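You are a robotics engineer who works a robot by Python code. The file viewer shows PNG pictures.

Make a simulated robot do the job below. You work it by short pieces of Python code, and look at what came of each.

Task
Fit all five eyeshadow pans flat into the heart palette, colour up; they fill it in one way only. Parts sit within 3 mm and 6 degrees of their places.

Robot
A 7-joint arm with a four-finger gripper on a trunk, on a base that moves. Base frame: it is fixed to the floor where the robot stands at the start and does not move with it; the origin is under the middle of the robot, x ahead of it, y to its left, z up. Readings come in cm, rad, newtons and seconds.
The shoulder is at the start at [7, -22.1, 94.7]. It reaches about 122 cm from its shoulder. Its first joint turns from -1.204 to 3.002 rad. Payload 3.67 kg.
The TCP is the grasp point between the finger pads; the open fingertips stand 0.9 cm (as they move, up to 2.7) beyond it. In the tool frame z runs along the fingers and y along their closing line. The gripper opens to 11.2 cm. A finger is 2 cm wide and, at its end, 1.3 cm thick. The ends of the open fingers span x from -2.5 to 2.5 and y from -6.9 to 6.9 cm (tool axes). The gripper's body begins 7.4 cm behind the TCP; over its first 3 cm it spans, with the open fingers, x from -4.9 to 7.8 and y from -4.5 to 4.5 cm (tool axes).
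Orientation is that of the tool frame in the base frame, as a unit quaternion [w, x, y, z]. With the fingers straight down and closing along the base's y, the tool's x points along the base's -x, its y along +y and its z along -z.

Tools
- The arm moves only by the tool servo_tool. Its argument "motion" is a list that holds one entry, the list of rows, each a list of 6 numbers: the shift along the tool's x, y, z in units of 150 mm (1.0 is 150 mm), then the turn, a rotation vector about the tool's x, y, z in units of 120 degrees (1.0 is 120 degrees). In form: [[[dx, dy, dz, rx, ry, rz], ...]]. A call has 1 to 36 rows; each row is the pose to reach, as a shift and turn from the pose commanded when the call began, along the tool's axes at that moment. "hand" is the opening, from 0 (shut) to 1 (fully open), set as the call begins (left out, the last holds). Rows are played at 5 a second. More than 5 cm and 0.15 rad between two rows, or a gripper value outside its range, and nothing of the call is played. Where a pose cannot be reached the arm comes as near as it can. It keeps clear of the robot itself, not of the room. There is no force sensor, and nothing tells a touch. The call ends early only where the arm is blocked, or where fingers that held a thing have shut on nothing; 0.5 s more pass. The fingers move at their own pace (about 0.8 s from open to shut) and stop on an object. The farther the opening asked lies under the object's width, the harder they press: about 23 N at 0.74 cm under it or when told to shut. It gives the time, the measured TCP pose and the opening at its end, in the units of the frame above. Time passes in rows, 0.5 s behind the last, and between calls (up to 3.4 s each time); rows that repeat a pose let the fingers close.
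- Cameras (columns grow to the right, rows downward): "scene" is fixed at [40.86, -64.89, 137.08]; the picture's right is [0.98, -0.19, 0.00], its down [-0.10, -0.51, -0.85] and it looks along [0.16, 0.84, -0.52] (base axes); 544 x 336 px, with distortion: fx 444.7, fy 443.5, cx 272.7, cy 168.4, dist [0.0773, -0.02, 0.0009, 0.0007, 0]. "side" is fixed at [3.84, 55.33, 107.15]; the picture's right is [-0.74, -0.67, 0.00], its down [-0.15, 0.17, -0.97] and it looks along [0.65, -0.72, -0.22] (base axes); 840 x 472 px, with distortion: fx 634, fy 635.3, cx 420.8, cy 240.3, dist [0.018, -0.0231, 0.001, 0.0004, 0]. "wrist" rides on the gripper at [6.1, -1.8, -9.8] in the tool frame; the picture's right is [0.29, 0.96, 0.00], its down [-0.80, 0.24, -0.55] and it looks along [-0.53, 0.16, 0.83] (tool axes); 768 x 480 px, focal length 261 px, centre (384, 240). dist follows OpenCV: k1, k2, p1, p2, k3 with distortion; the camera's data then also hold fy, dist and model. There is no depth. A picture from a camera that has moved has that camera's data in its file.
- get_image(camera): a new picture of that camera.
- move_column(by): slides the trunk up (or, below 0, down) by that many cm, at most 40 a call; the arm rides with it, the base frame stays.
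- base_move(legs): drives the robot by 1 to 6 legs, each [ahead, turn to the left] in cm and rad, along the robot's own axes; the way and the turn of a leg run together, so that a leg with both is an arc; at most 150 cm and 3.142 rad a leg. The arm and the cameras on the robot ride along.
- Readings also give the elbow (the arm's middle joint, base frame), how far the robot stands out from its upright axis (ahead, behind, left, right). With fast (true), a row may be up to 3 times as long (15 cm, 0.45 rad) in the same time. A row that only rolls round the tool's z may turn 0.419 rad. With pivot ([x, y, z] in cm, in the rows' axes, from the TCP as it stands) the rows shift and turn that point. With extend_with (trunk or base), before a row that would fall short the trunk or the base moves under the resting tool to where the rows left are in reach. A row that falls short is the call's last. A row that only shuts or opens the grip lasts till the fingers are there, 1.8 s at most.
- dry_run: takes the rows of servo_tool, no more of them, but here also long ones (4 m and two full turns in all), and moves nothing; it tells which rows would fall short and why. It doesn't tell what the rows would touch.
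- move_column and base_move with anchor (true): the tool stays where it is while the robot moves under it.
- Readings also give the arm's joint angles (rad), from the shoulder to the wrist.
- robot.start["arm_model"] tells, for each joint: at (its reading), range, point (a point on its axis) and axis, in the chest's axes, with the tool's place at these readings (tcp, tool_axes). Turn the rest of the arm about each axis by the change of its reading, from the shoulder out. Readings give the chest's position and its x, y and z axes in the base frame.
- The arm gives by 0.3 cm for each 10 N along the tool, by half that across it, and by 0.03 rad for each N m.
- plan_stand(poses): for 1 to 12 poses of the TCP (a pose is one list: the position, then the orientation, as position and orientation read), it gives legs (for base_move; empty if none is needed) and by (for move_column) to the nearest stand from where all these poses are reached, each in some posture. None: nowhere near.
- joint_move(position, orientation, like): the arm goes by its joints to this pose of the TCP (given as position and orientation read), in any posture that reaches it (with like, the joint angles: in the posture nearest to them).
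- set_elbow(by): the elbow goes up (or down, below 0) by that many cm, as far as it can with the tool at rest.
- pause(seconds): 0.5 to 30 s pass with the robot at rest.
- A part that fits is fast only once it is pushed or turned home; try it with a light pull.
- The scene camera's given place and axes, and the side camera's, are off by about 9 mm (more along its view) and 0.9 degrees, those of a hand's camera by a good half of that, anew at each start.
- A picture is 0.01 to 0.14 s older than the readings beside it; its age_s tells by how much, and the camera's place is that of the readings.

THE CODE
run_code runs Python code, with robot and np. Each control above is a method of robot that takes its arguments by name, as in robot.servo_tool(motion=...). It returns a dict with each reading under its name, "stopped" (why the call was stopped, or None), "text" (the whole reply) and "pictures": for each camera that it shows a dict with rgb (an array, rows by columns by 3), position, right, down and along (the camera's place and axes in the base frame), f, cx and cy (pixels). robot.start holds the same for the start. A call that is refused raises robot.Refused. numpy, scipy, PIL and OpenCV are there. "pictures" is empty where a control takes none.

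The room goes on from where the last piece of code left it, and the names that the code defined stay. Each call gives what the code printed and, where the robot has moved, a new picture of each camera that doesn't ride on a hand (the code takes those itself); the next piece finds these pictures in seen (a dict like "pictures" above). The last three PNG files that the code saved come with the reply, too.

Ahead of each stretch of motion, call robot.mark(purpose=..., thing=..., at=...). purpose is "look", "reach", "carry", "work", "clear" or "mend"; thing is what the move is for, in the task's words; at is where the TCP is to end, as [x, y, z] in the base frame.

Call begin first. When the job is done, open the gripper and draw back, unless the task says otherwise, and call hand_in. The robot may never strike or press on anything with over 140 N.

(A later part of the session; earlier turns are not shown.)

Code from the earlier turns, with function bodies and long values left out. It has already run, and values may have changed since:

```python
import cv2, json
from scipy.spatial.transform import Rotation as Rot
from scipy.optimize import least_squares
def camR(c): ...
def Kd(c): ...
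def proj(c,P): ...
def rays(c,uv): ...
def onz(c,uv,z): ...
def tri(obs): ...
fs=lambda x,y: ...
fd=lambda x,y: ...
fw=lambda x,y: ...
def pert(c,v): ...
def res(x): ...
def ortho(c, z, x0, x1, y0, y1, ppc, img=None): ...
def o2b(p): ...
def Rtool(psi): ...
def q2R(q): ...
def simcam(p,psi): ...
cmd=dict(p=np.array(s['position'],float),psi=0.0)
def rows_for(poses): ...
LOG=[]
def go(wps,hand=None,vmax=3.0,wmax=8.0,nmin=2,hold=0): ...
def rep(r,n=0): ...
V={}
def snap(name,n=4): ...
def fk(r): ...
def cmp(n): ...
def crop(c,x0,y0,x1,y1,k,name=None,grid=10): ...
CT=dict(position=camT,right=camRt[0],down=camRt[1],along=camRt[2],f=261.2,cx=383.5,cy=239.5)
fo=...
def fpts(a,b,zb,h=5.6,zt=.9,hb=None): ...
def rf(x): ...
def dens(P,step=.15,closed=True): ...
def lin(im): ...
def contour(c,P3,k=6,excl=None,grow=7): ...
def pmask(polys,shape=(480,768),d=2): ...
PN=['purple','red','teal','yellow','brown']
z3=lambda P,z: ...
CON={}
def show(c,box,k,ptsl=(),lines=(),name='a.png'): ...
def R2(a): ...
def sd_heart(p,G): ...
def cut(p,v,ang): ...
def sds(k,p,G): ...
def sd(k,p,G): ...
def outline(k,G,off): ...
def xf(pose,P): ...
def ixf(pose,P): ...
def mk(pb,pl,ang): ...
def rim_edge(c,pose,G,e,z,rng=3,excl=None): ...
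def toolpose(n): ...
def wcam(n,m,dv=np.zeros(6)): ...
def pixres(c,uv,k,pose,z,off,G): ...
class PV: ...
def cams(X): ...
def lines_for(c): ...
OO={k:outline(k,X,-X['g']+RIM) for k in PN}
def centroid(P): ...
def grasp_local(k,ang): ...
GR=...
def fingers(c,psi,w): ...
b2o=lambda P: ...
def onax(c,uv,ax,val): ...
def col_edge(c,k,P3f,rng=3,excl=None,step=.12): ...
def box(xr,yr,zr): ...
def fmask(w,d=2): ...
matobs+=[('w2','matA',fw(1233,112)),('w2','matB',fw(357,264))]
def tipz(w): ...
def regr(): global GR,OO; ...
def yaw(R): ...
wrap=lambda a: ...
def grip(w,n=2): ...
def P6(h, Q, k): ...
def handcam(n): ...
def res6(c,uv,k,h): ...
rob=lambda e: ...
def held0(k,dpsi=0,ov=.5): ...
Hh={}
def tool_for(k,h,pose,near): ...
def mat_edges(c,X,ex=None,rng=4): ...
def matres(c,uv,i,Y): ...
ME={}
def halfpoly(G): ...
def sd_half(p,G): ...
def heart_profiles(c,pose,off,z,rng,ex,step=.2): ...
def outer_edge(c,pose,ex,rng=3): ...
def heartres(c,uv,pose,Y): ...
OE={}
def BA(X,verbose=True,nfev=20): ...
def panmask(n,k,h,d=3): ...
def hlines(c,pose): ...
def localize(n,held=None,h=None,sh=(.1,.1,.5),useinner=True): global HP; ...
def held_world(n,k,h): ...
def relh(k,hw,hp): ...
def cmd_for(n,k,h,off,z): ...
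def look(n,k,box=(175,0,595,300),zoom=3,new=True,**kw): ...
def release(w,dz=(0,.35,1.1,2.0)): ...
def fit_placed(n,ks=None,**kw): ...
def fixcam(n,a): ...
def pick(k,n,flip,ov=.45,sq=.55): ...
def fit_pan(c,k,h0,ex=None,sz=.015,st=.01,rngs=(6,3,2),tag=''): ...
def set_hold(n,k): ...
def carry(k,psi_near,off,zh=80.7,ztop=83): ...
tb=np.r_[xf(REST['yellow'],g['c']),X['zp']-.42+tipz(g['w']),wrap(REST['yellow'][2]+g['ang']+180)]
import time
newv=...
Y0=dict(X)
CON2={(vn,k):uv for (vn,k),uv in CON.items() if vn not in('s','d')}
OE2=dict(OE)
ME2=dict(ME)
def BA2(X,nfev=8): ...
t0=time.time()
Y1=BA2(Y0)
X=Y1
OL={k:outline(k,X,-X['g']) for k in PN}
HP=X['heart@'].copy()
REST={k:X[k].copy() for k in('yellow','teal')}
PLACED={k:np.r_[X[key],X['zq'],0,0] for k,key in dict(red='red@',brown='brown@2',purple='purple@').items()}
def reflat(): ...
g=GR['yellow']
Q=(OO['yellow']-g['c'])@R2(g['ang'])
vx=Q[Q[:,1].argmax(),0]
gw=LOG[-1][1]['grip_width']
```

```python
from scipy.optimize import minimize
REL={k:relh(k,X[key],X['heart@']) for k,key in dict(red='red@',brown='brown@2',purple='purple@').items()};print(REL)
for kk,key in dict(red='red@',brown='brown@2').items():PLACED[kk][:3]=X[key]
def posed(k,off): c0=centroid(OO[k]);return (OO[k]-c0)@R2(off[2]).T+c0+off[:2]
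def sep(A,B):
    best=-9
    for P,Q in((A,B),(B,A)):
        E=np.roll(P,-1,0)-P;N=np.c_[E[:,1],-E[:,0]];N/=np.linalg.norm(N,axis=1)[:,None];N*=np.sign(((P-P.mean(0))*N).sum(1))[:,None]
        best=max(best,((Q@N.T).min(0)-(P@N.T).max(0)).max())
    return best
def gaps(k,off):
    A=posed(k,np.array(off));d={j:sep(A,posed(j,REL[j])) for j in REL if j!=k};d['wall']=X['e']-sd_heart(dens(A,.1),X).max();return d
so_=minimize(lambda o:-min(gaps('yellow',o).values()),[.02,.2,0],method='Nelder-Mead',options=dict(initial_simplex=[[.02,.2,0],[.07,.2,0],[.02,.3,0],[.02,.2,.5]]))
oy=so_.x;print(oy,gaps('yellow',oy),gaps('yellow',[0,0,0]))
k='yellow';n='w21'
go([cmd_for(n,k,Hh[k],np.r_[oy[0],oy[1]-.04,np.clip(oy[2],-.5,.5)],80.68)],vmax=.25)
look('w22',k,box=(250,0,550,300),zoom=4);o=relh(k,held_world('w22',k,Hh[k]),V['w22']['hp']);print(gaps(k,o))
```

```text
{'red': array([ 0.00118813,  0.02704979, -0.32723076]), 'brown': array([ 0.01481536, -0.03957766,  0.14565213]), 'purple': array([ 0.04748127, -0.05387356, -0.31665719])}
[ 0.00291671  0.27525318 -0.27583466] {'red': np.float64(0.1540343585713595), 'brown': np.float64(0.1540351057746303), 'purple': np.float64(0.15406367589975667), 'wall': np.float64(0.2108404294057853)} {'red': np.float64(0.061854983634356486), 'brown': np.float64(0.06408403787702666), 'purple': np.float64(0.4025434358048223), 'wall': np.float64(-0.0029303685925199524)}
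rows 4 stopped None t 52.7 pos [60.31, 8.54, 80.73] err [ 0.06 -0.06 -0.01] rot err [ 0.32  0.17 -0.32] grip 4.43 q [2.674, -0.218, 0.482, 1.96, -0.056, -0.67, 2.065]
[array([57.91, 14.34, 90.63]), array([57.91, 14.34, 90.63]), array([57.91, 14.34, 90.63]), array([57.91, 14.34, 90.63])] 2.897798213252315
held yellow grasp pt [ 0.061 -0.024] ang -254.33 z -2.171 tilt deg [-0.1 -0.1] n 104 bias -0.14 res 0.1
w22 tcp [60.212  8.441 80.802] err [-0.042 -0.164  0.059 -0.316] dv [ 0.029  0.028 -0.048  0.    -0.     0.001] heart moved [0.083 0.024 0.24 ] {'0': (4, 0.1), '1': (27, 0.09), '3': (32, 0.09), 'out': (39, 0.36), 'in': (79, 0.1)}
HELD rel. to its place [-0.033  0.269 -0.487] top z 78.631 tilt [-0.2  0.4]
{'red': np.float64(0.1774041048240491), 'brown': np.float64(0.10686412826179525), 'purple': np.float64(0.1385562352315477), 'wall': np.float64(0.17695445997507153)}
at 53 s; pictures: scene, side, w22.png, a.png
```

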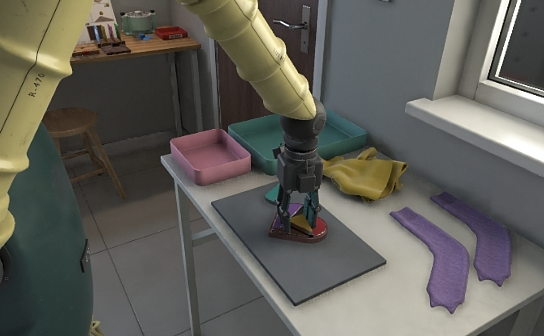

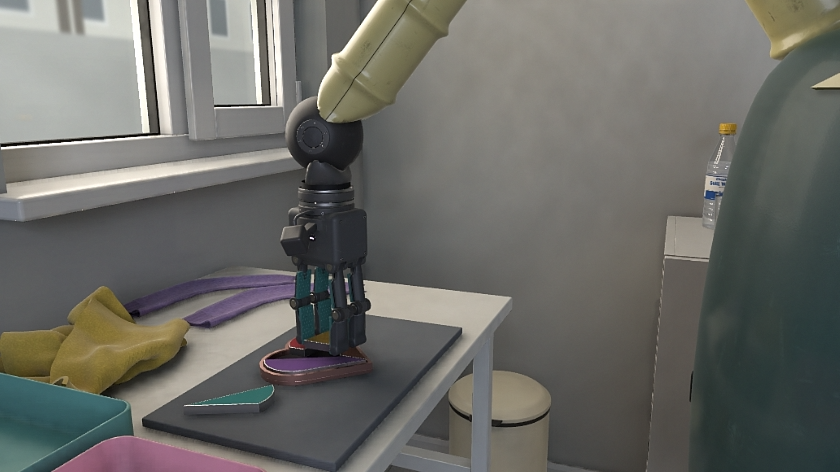

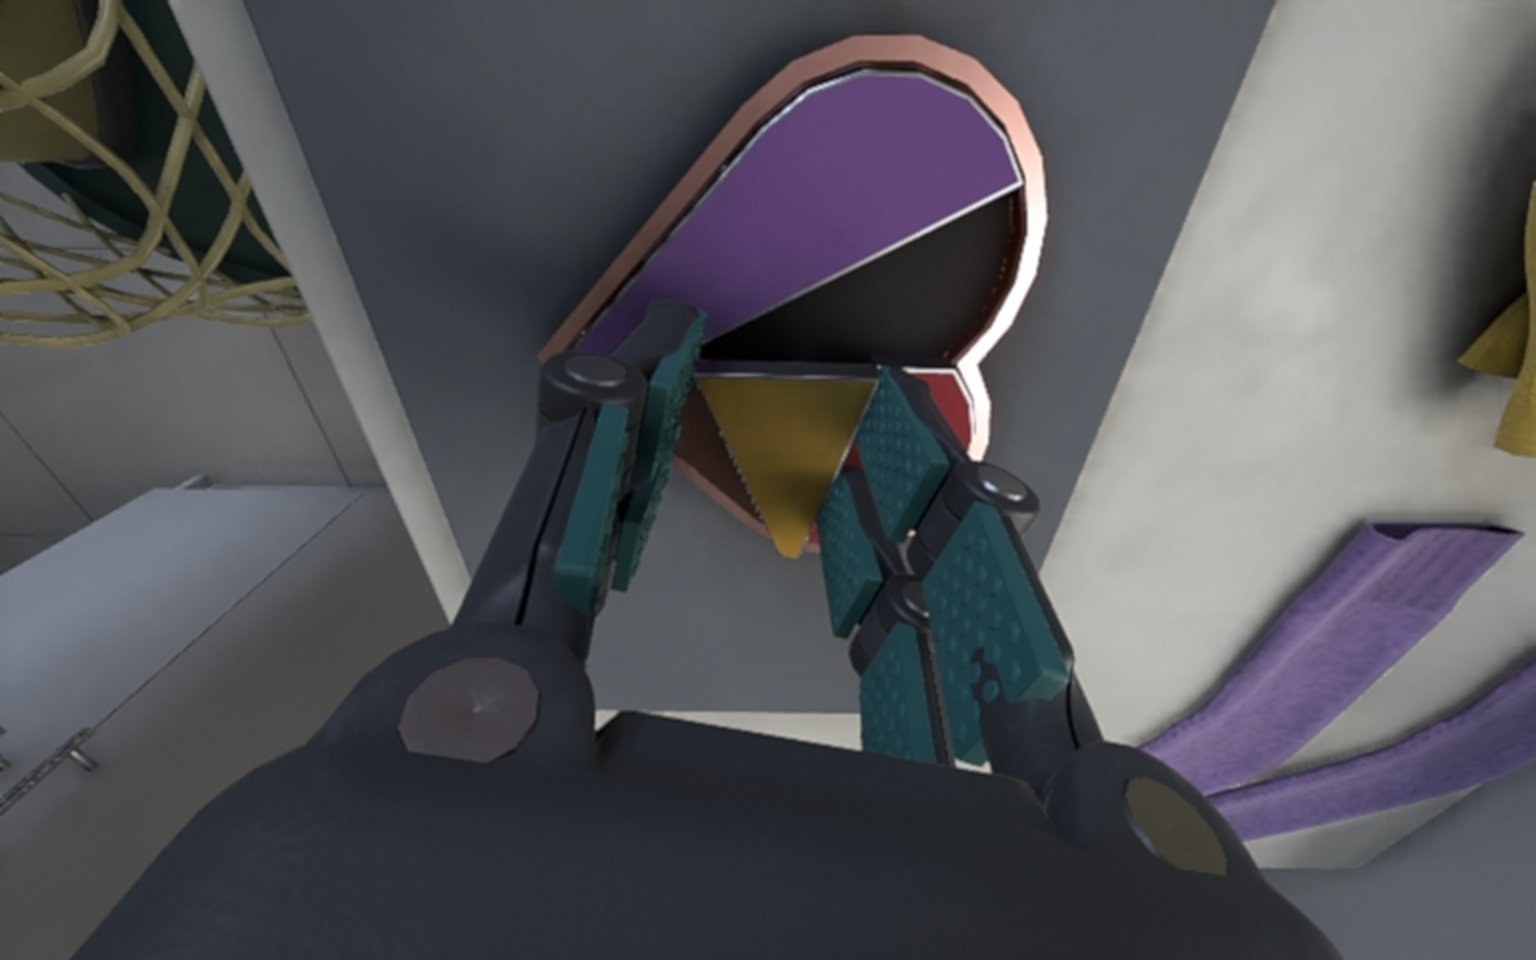

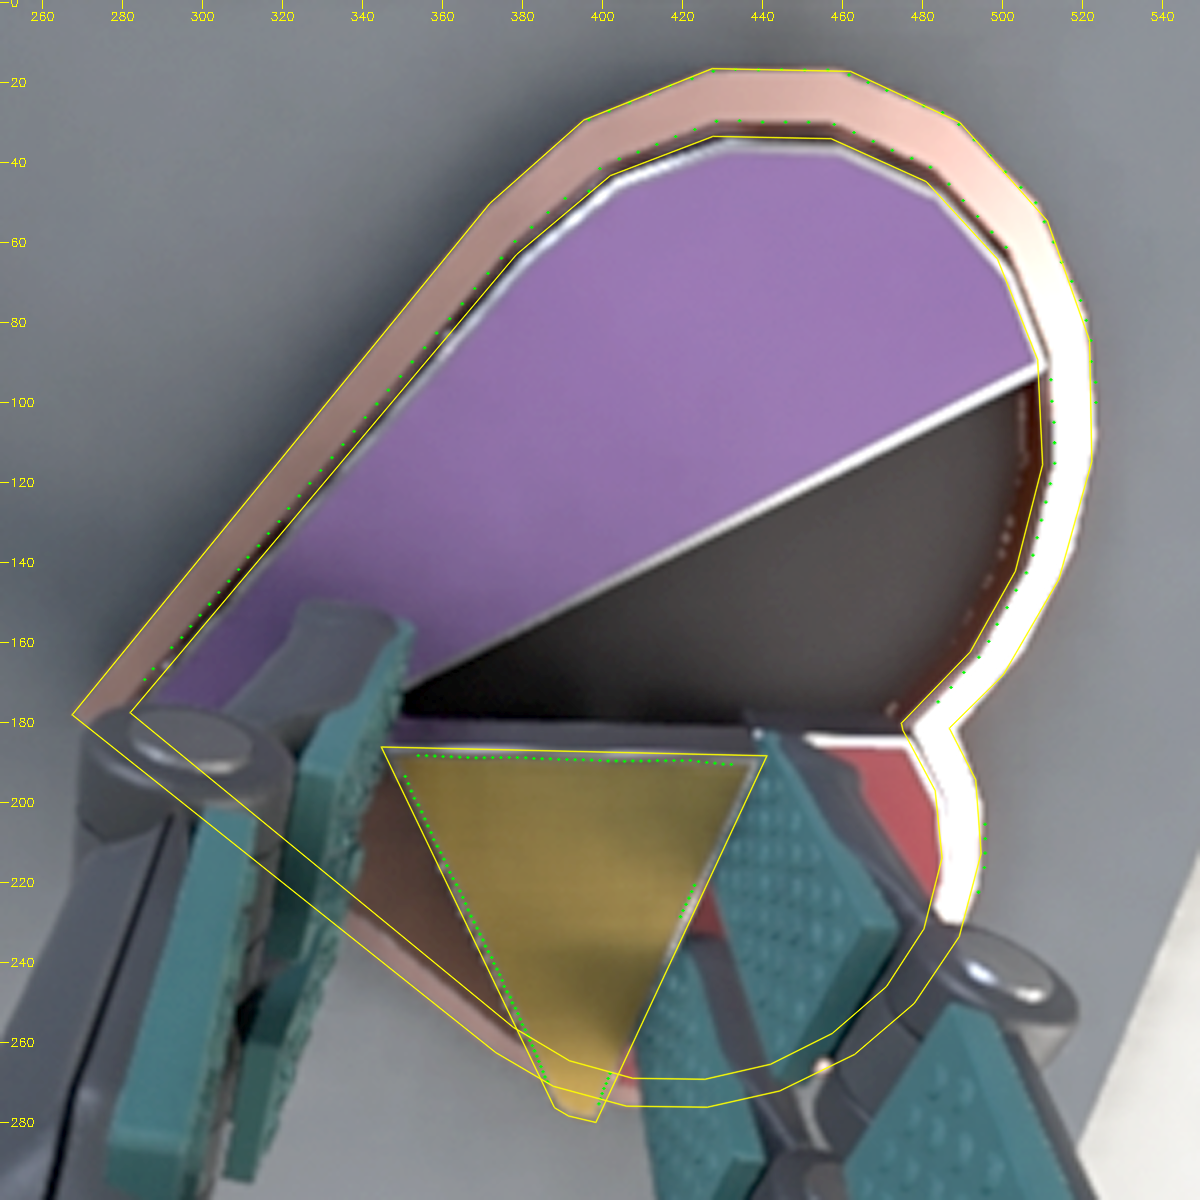

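```python
n='w22'
go([cmd_for(n,k,Hh[k],np.r_[.0,.26,-.3],80.2),cmd_for(n,k,Hh[k],np.r_[0,.0,-.1],80.1)],vmax=.3)
look('w23',k,box=(250,0,550,300),zoom=4);o=relh(k,held_world('w23',k,Hh[k]),V['w23']['hp']);print(gaps(k,o))
crop(V['w23']['side'],230,280,390,400,8,'b.png')
```

```text
rows 5 stopped None t 53.8 pos [60.39, 8.25, 80.19] err [ 0.01 -0.11  0.15] rot err [ 0.08 -0.08 -0.06] grip 4.43 q [2.663, -0.22, 0.478, 1.96, -0.059, -0.66, 2.056]
[array([58.07, 14.08, 90.03]), array([58.07, 14.07, 90.03]), array([58.04, 14.07, 90.03]), array([58.04, 14.07, 90.03])] 3.5566813151041665
held yellow grasp pt [ 0.062 -0.03 ] ang -254.35 z -2.174 tilt deg [-0.2 -0.2] n 107 bias -0.19 res 0.08
w23 tcp [60.357  8.218 80.172] err [-0.019 -0.141  0.132 -0.192] dv [-0.036  0.046 -0.08   0.     0.     0.   ] heart moved [ 0.105 -0.077  0.203] {'1': (29, 0.08), '3': (33, 0.09), 'out': (50, 0.21), 'in': (51, 0.05)}
HELD rel. to its place [0.045 0.121 0.045] top z 77.998 tilt [-0.2  0.5]
{'red': np.float64(0.05058730970779912), 'brown': np.float64(0.15304231468758012), 'purple': np.float64(0.3165777997606263), 'wall': np.float64(0.12280145421253817)}
at 54 s; pictures: scene, side, w23.png, a.png, b.png
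```

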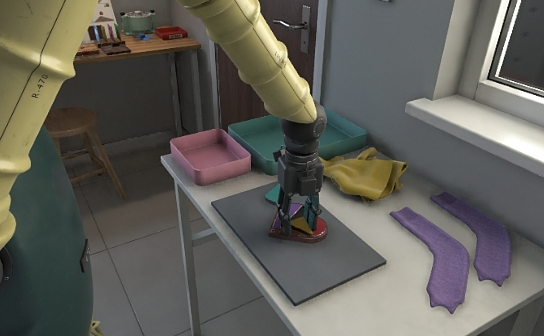

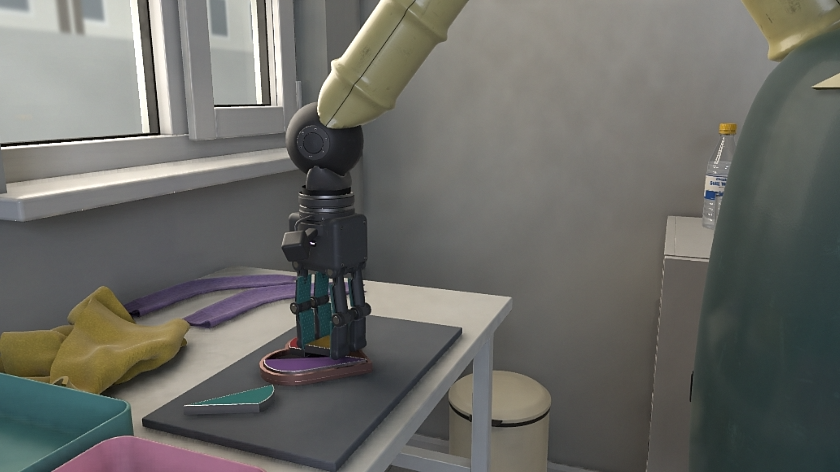

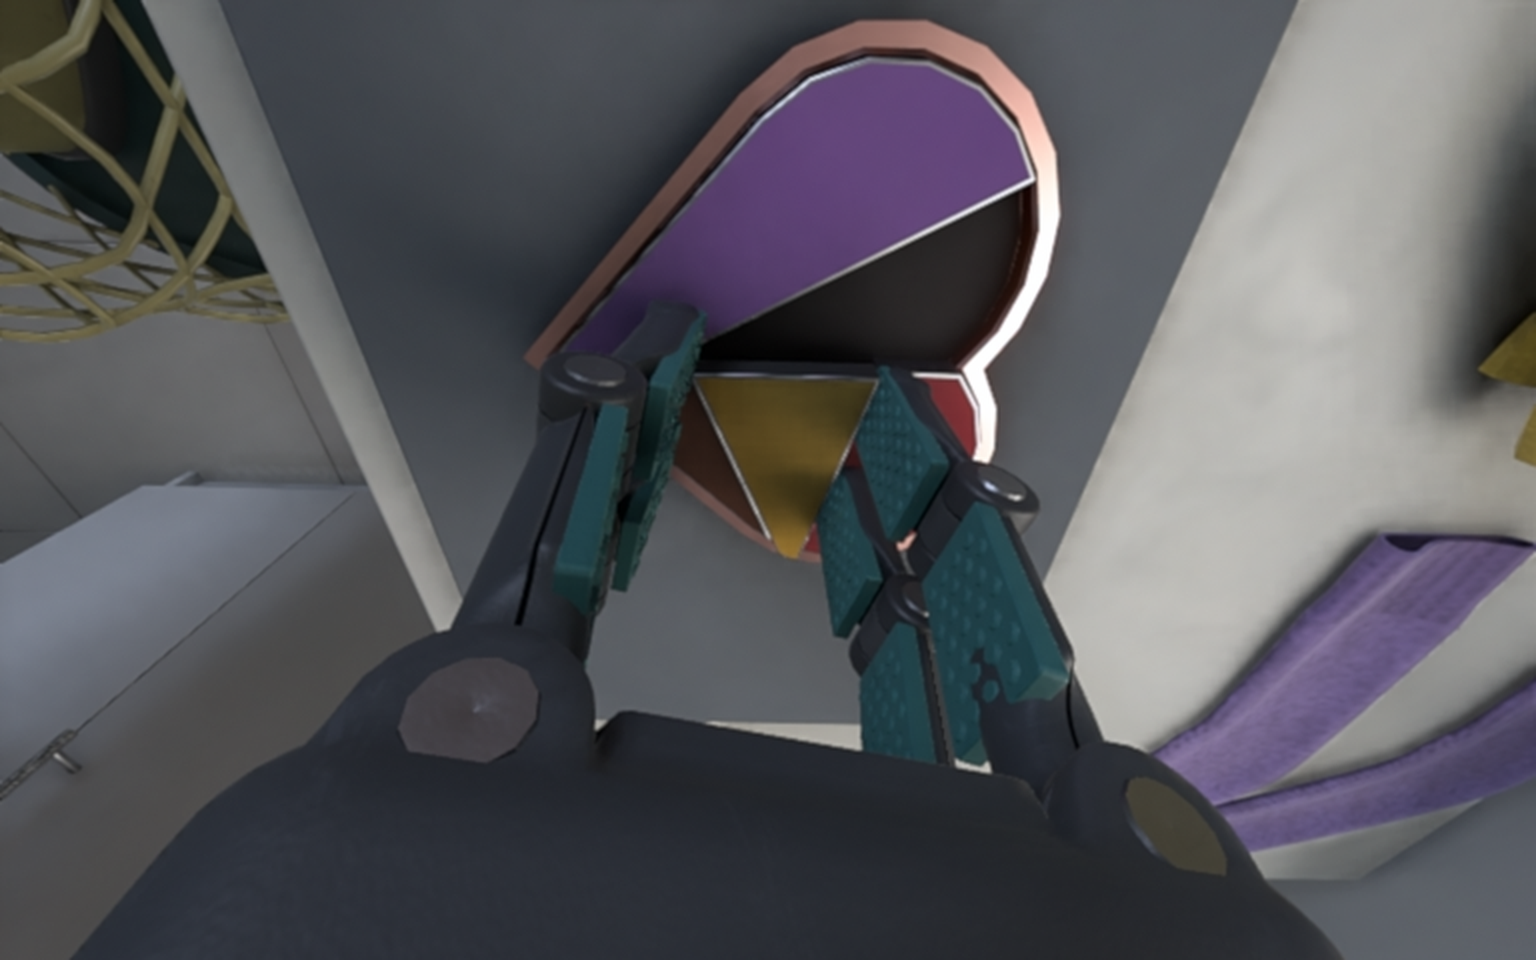

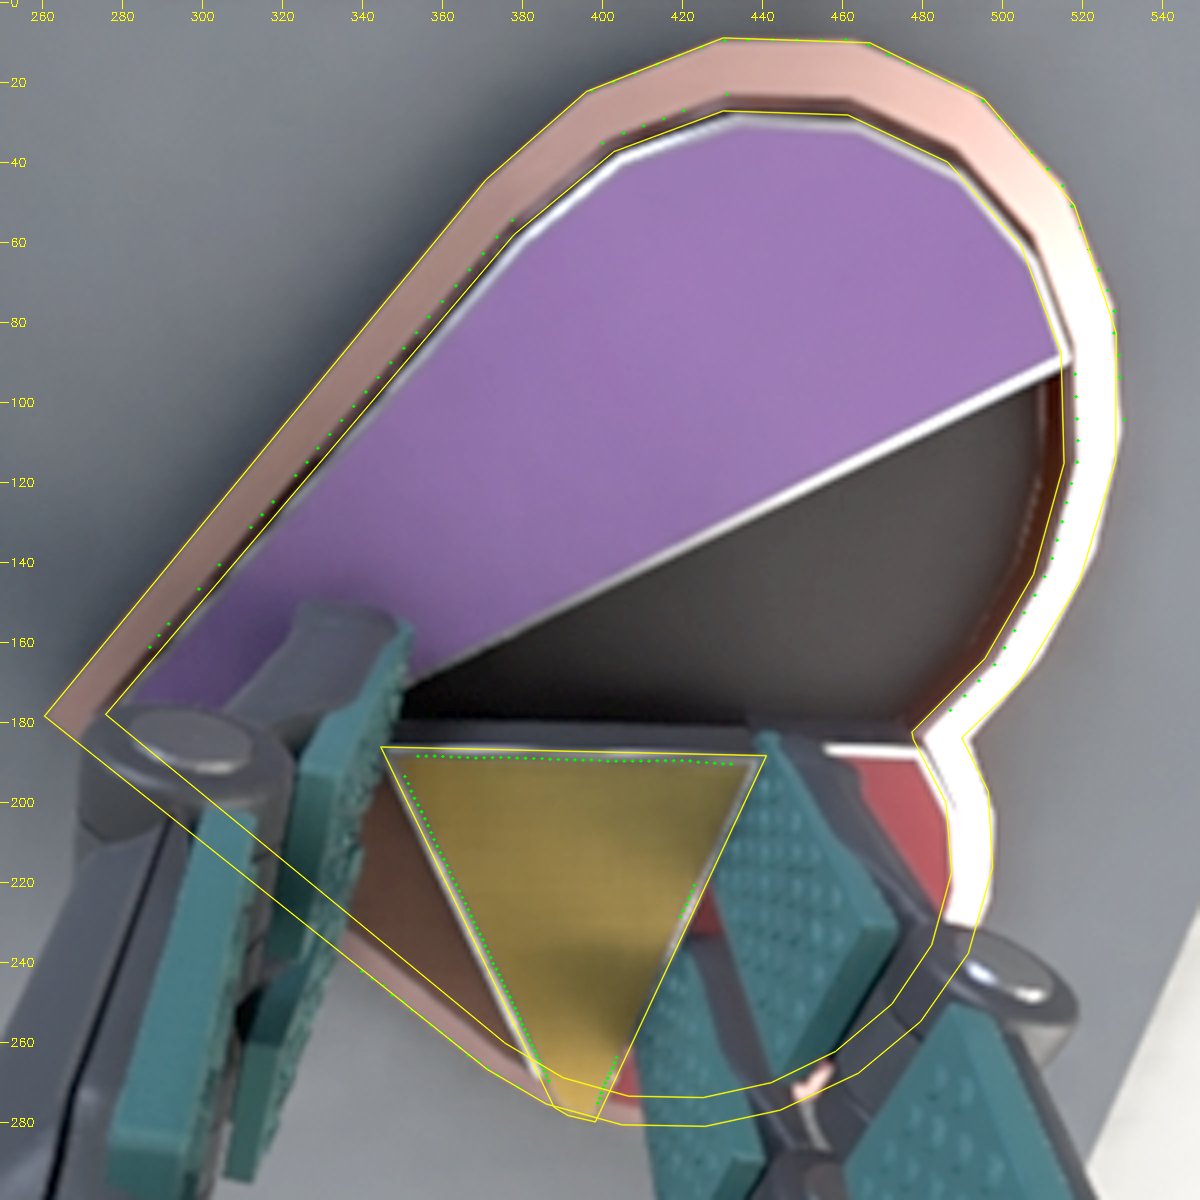

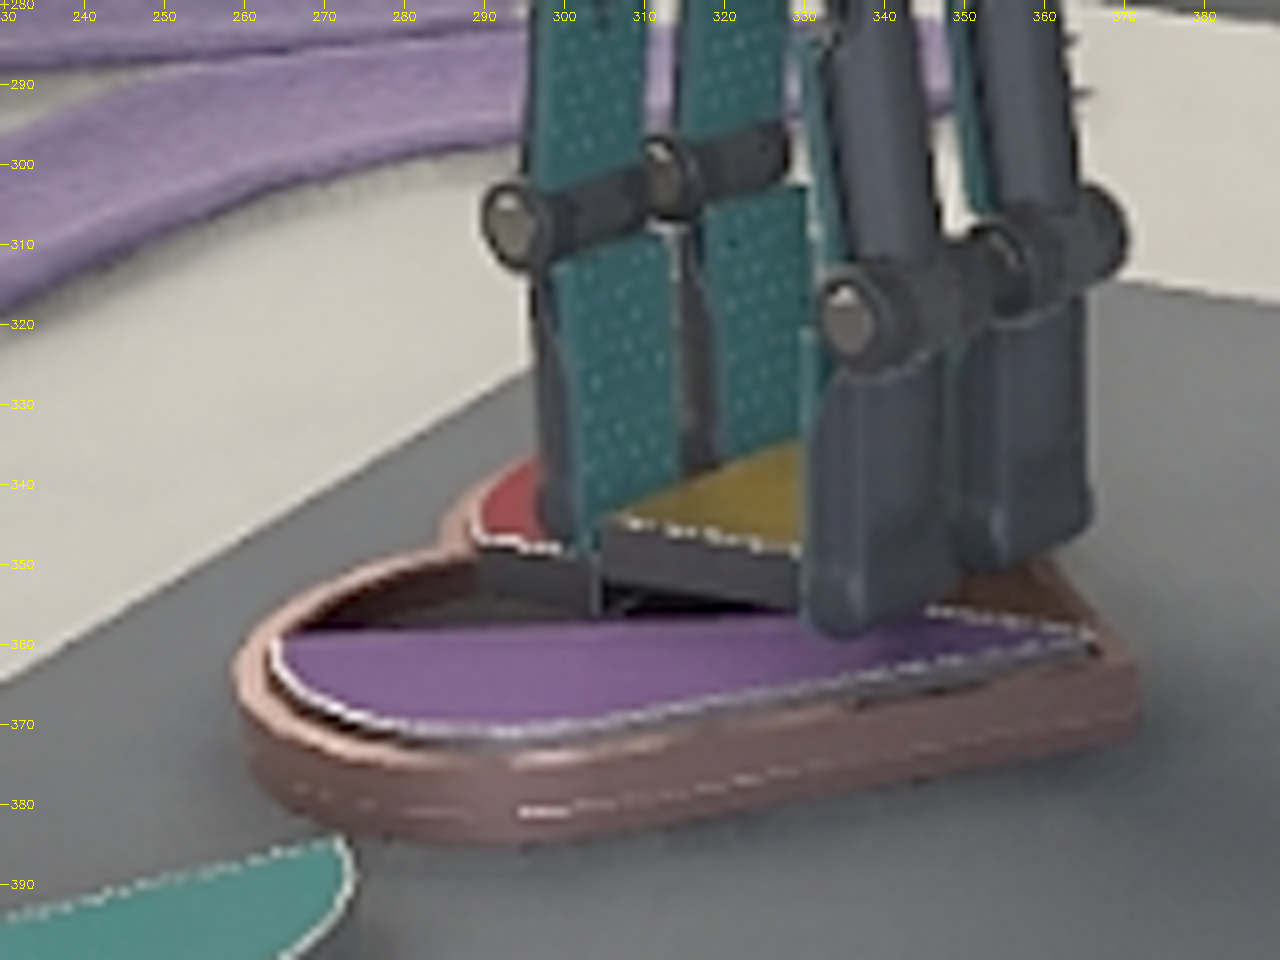

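```python
def shift(n1,n2,cam='side',box=(255,358,330,390)):
    a=[V[n][cam]['rgb'][box[1]:box[3],box[0]:box[2]].mean(2).astype(np.float32) for n in(n1,n2)]
    _,M=cv2.findTransformECC(a[0],a[1],np.eye(2,3,dtype=np.float32),cv2.MOTION_TRANSLATION,(3,100,1e-6),None,1);return M[:,2].round(2)
print(shift('w21','w22'),shift('w22','w23'))
for n in('w21','w22','w23'):
    reflat();fit_placed(n,['purple'],sz=.01,st=.002)
look('w23',k,box=(380,0,550,220),zoom=6,new=False,sh=(.01,.01,.1));reflat();fit_placed('w23',['purple'],sz=.01,st=.002)
```

```text
[0.01 0.01] [0.02 0.03]
 purple grasp pt [59.656 14.262] ang 19.9 z 77.339 tilt deg [-0. -0.] n 204 bias -0.18 res 0.13
    purple rel [ 0.028 -0.053 -0.358]
 purple grasp pt [59.653 14.272] ang 19.93 z 77.339 tilt deg [-0. -0.] n 200 bias -0.17 res 0.13
    purple rel [ 0.025 -0.055 -0.366]
 purple grasp pt [59.679 14.167] ang 19.91 z 77.339 tilt deg [-0. -0.] n 199 bias -0.19 res 0.12
    purple rel [ 0.025 -0.055 -0.352]
held yellow grasp pt [ 0.063 -0.029] ang -254.37 z -2.176 tilt deg [-0.2 -0.3] n 107 bias -0.17 res 0.07
w23 tcp [60.34   8.295 80.174] err [-0.036 -0.064  0.133 -0.208] dv [-0.053  0.124 -0.078 -0.     0.001 -0.   ] heart moved [0.085 0.006 0.156] {'1': (29, 0.08), '3': (33, 0.08), 'out': (41, 0.3), 'in': (86, 0.07)}
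HELD rel. to its place [0.047 0.118 0.059] top z 77.998 tilt [-0.3  0.5]
 purple grasp pt [59.661 14.243] ang 19.9 z 77.339 tilt deg [-0. -0.] n 199 bias -0.19 res 0.13
    purple rel [ 0.021 -0.058 -0.314]
at 54 s; pictures: a.png
```

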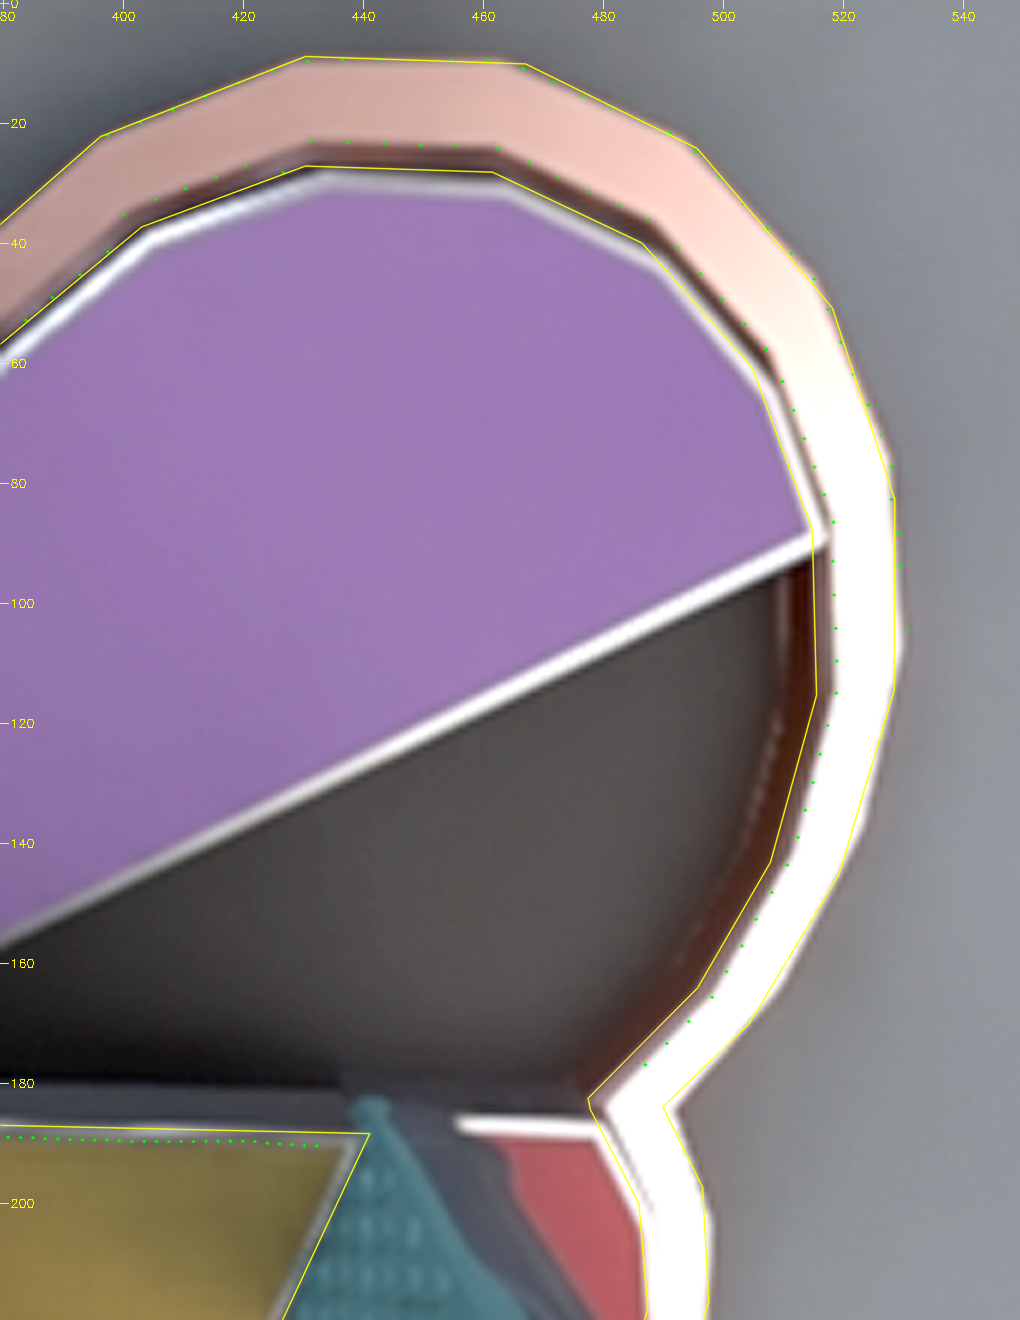

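```python
n='w23'
go([cmd_for(n,k,Hh[k],np.r_[.0,-.05,-.1],80.04)],vmax=.4)
look('w24',k,box=(250,0,550,300),zoom=4,sh=(.03,.03,.2));o=relh(k,held_world('w24',k,Hh[k]),V['w24']['hp']);print(gaps(k,o),shift('w23','w24'))
```

```text
rows 2 stopped None t 54.7 pos [60.36, 8.08, 80.2] err [-0.03 -0.11  0.29] rot err [0.16 0.01 0.1 ] grip 4.43 q [2.663, -0.22, 0.476, 1.96, -0.059, -0.66, 2.056]
[array([58.12, 14.01, 89.94]), array([58.11, 14.  , 89.93]), array([58.11, 14.  , 89.93]), array([58.11, 14.  , 89.93])] 2.481227394386574
held yellow grasp pt [ 0.063 -0.027] ang -254.37 z -2.178 tilt deg [-0.3 -0.3] n 107 bias -0.16 res 0.09
w24 tcp [60.382  8.155 80.169] err [-0.009 -0.032  0.262 -0.055] dv [-0.073  0.069  0.01   0.     0.001  0.001] heart moved [ 0.082 -0.006  0.132] {'1': (29, 0.02), '3': (33, 0.1), 'out': (92, 0.15), 'in': (72, 0.09)}
HELD rel. to its place [ 0.045 -0.017  0.072] top z 77.99 tilt [-0.3  0.5]
{'red': np.float64(0.009049887967423231), 'brown': np.float64(0.10386205337199428), 'purple': np.float64(0.44005653045053617), 'wall': np.float64(0.0002429620394197446)} [ 0.01 -0.02]
at 55 s; pictures: scene, side, w24.png, a.png
```

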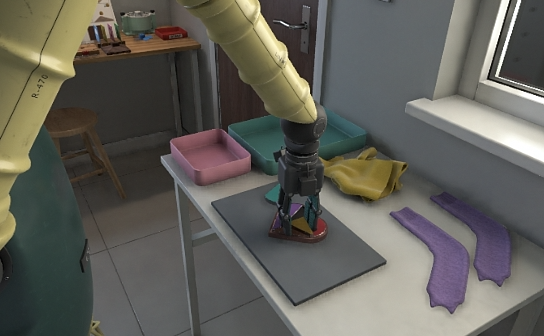

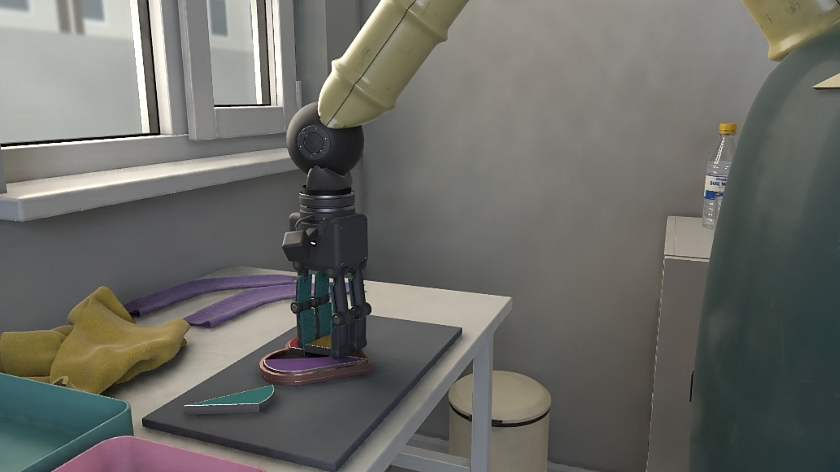

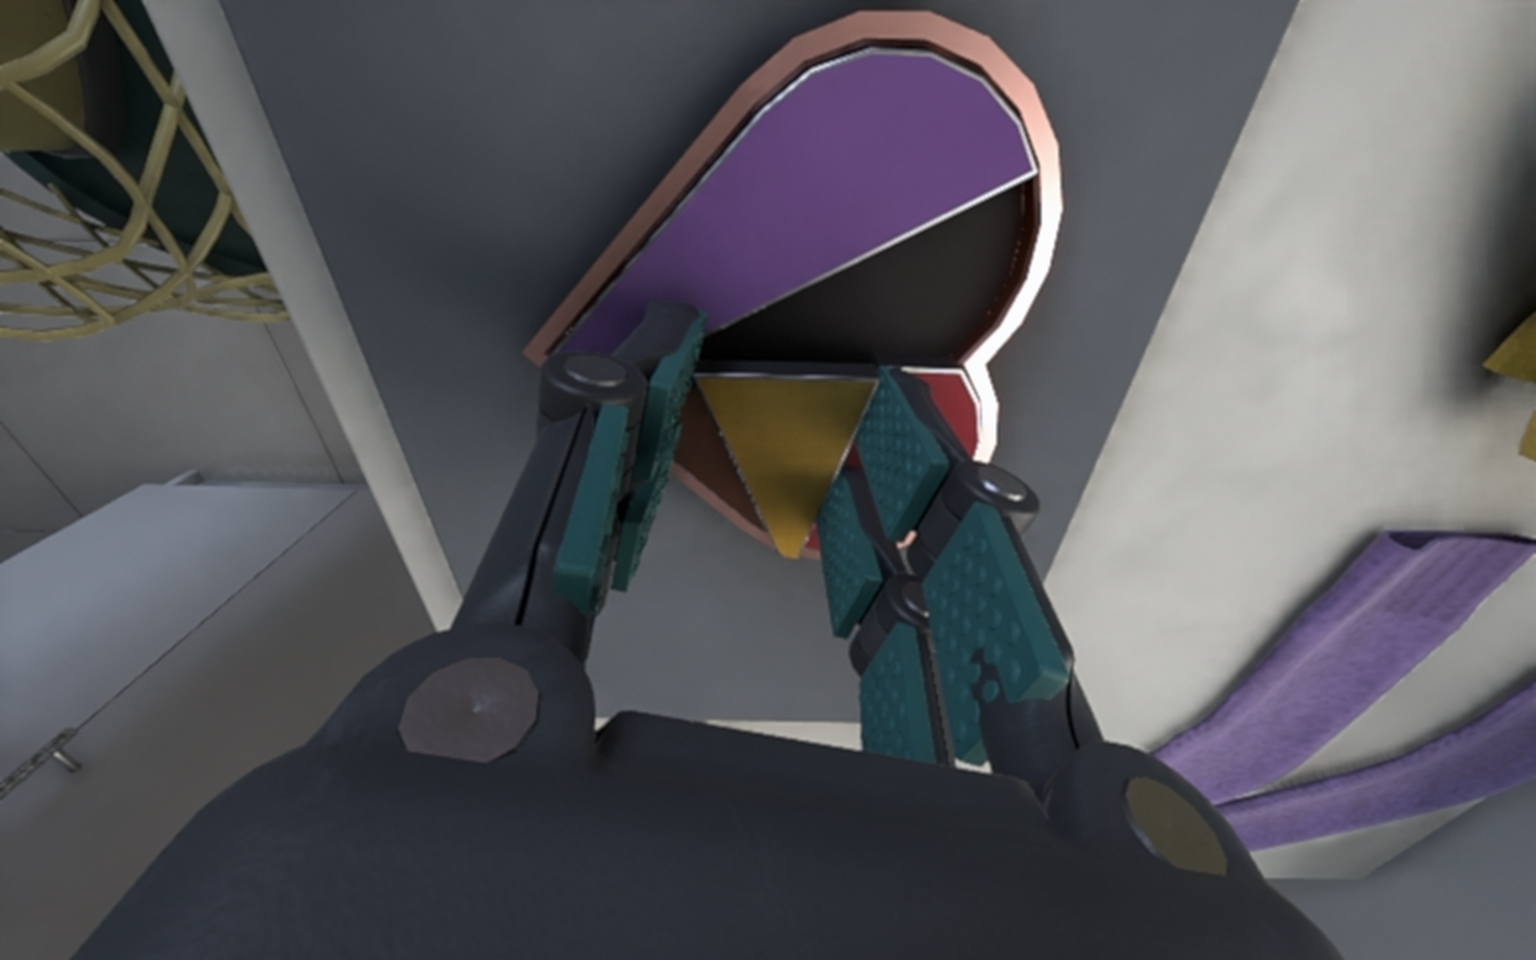

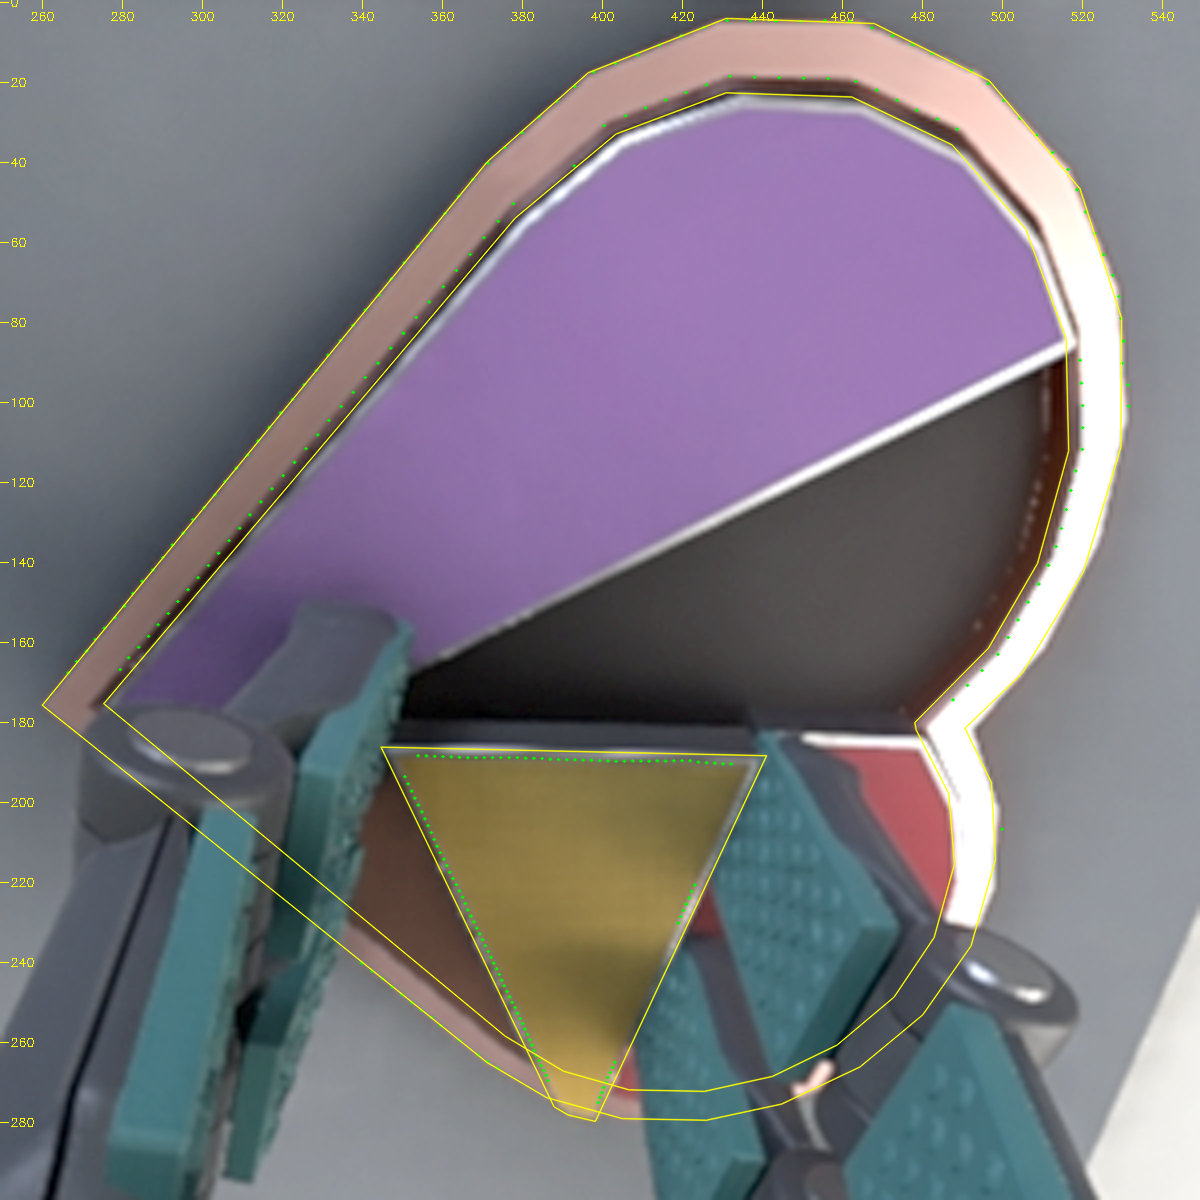

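```python
robot.mark(purpose='clear',thing='yellow eyeshadow pan',at=[float(a) for a in cmd['p']+[0,0,2]])
release(5.1)
PLACED['yellow']=np.r_[HP,X['zq'],0,0]
reflat();look('w25',None,box=(250,0,550,300),zoom=4,sh=(.03,.03,.2));fit_placed('w25',sz=.05,st=.02)
crop(V['w25']['side'],230,280,390,400,8,'b.png');print(shift('w24','w25'))
```

```text
rows 4 stopped None t 56.1 pos [60.31, 8.04, 81.94] err [-0.08 -0.15  0.03] rot err [ 0.25 -0.07 -0.07] grip 5.08 q [2.688, -0.211, 0.48, 1.955, -0.052, -0.689, 2.049]
[array([58.06, 14.  , 91.73]), array([58.06, 14.  , 91.73]), array([58.06, 14.  , 91.73]), array([58.06, 14.  , 91.73])] 1.0554154007523149
w25 tcp [60.38   8.117 81.909] err [-0.011 -0.071  0.002 -0.101] dv [-0.006  0.029 -0.045  0.    -0.001  0.001] heart moved [0.09  0.007 0.165] {'0': (19, 0.12), '1': (26, 0.09), '3': (32, 0.08), 'out': (87, 0.2), 'in': (77, 0.13)}
 red grasp pt [64.583  8.267] ang 20.0 z 77.32 tilt deg [-0.1 -0.3] n 86 bias -0.15 res 0.08
    red rel [ 0.008 -0.035 -0.225]
 brown grasp pt [57.619  7.812] ang 19.88 z 77.341 tilt deg [ 0. -0.] n 50 bias -0.0 res 0.07
    brown rel [-0.001 -0.064 -0.346]
 purple grasp pt [59.685 14.261] ang 19.78 z 77.323 tilt deg [-1.  -0.5] n 208 bias -0.1 res 0.08
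    purple rel [ 0.044 -0.047 -0.444]
 yellow grasp pt [60.288  8.115] ang 20.59 z 77.323 tilt deg [ 0.5 -0.6] n 146 bias -0.15 res 0.09
    yellow rel [-0.028  0.013  0.367]
[ 0.01 -0.04]
at 56 s; pictures: scene, side, w25.png, a.png, b.png
```

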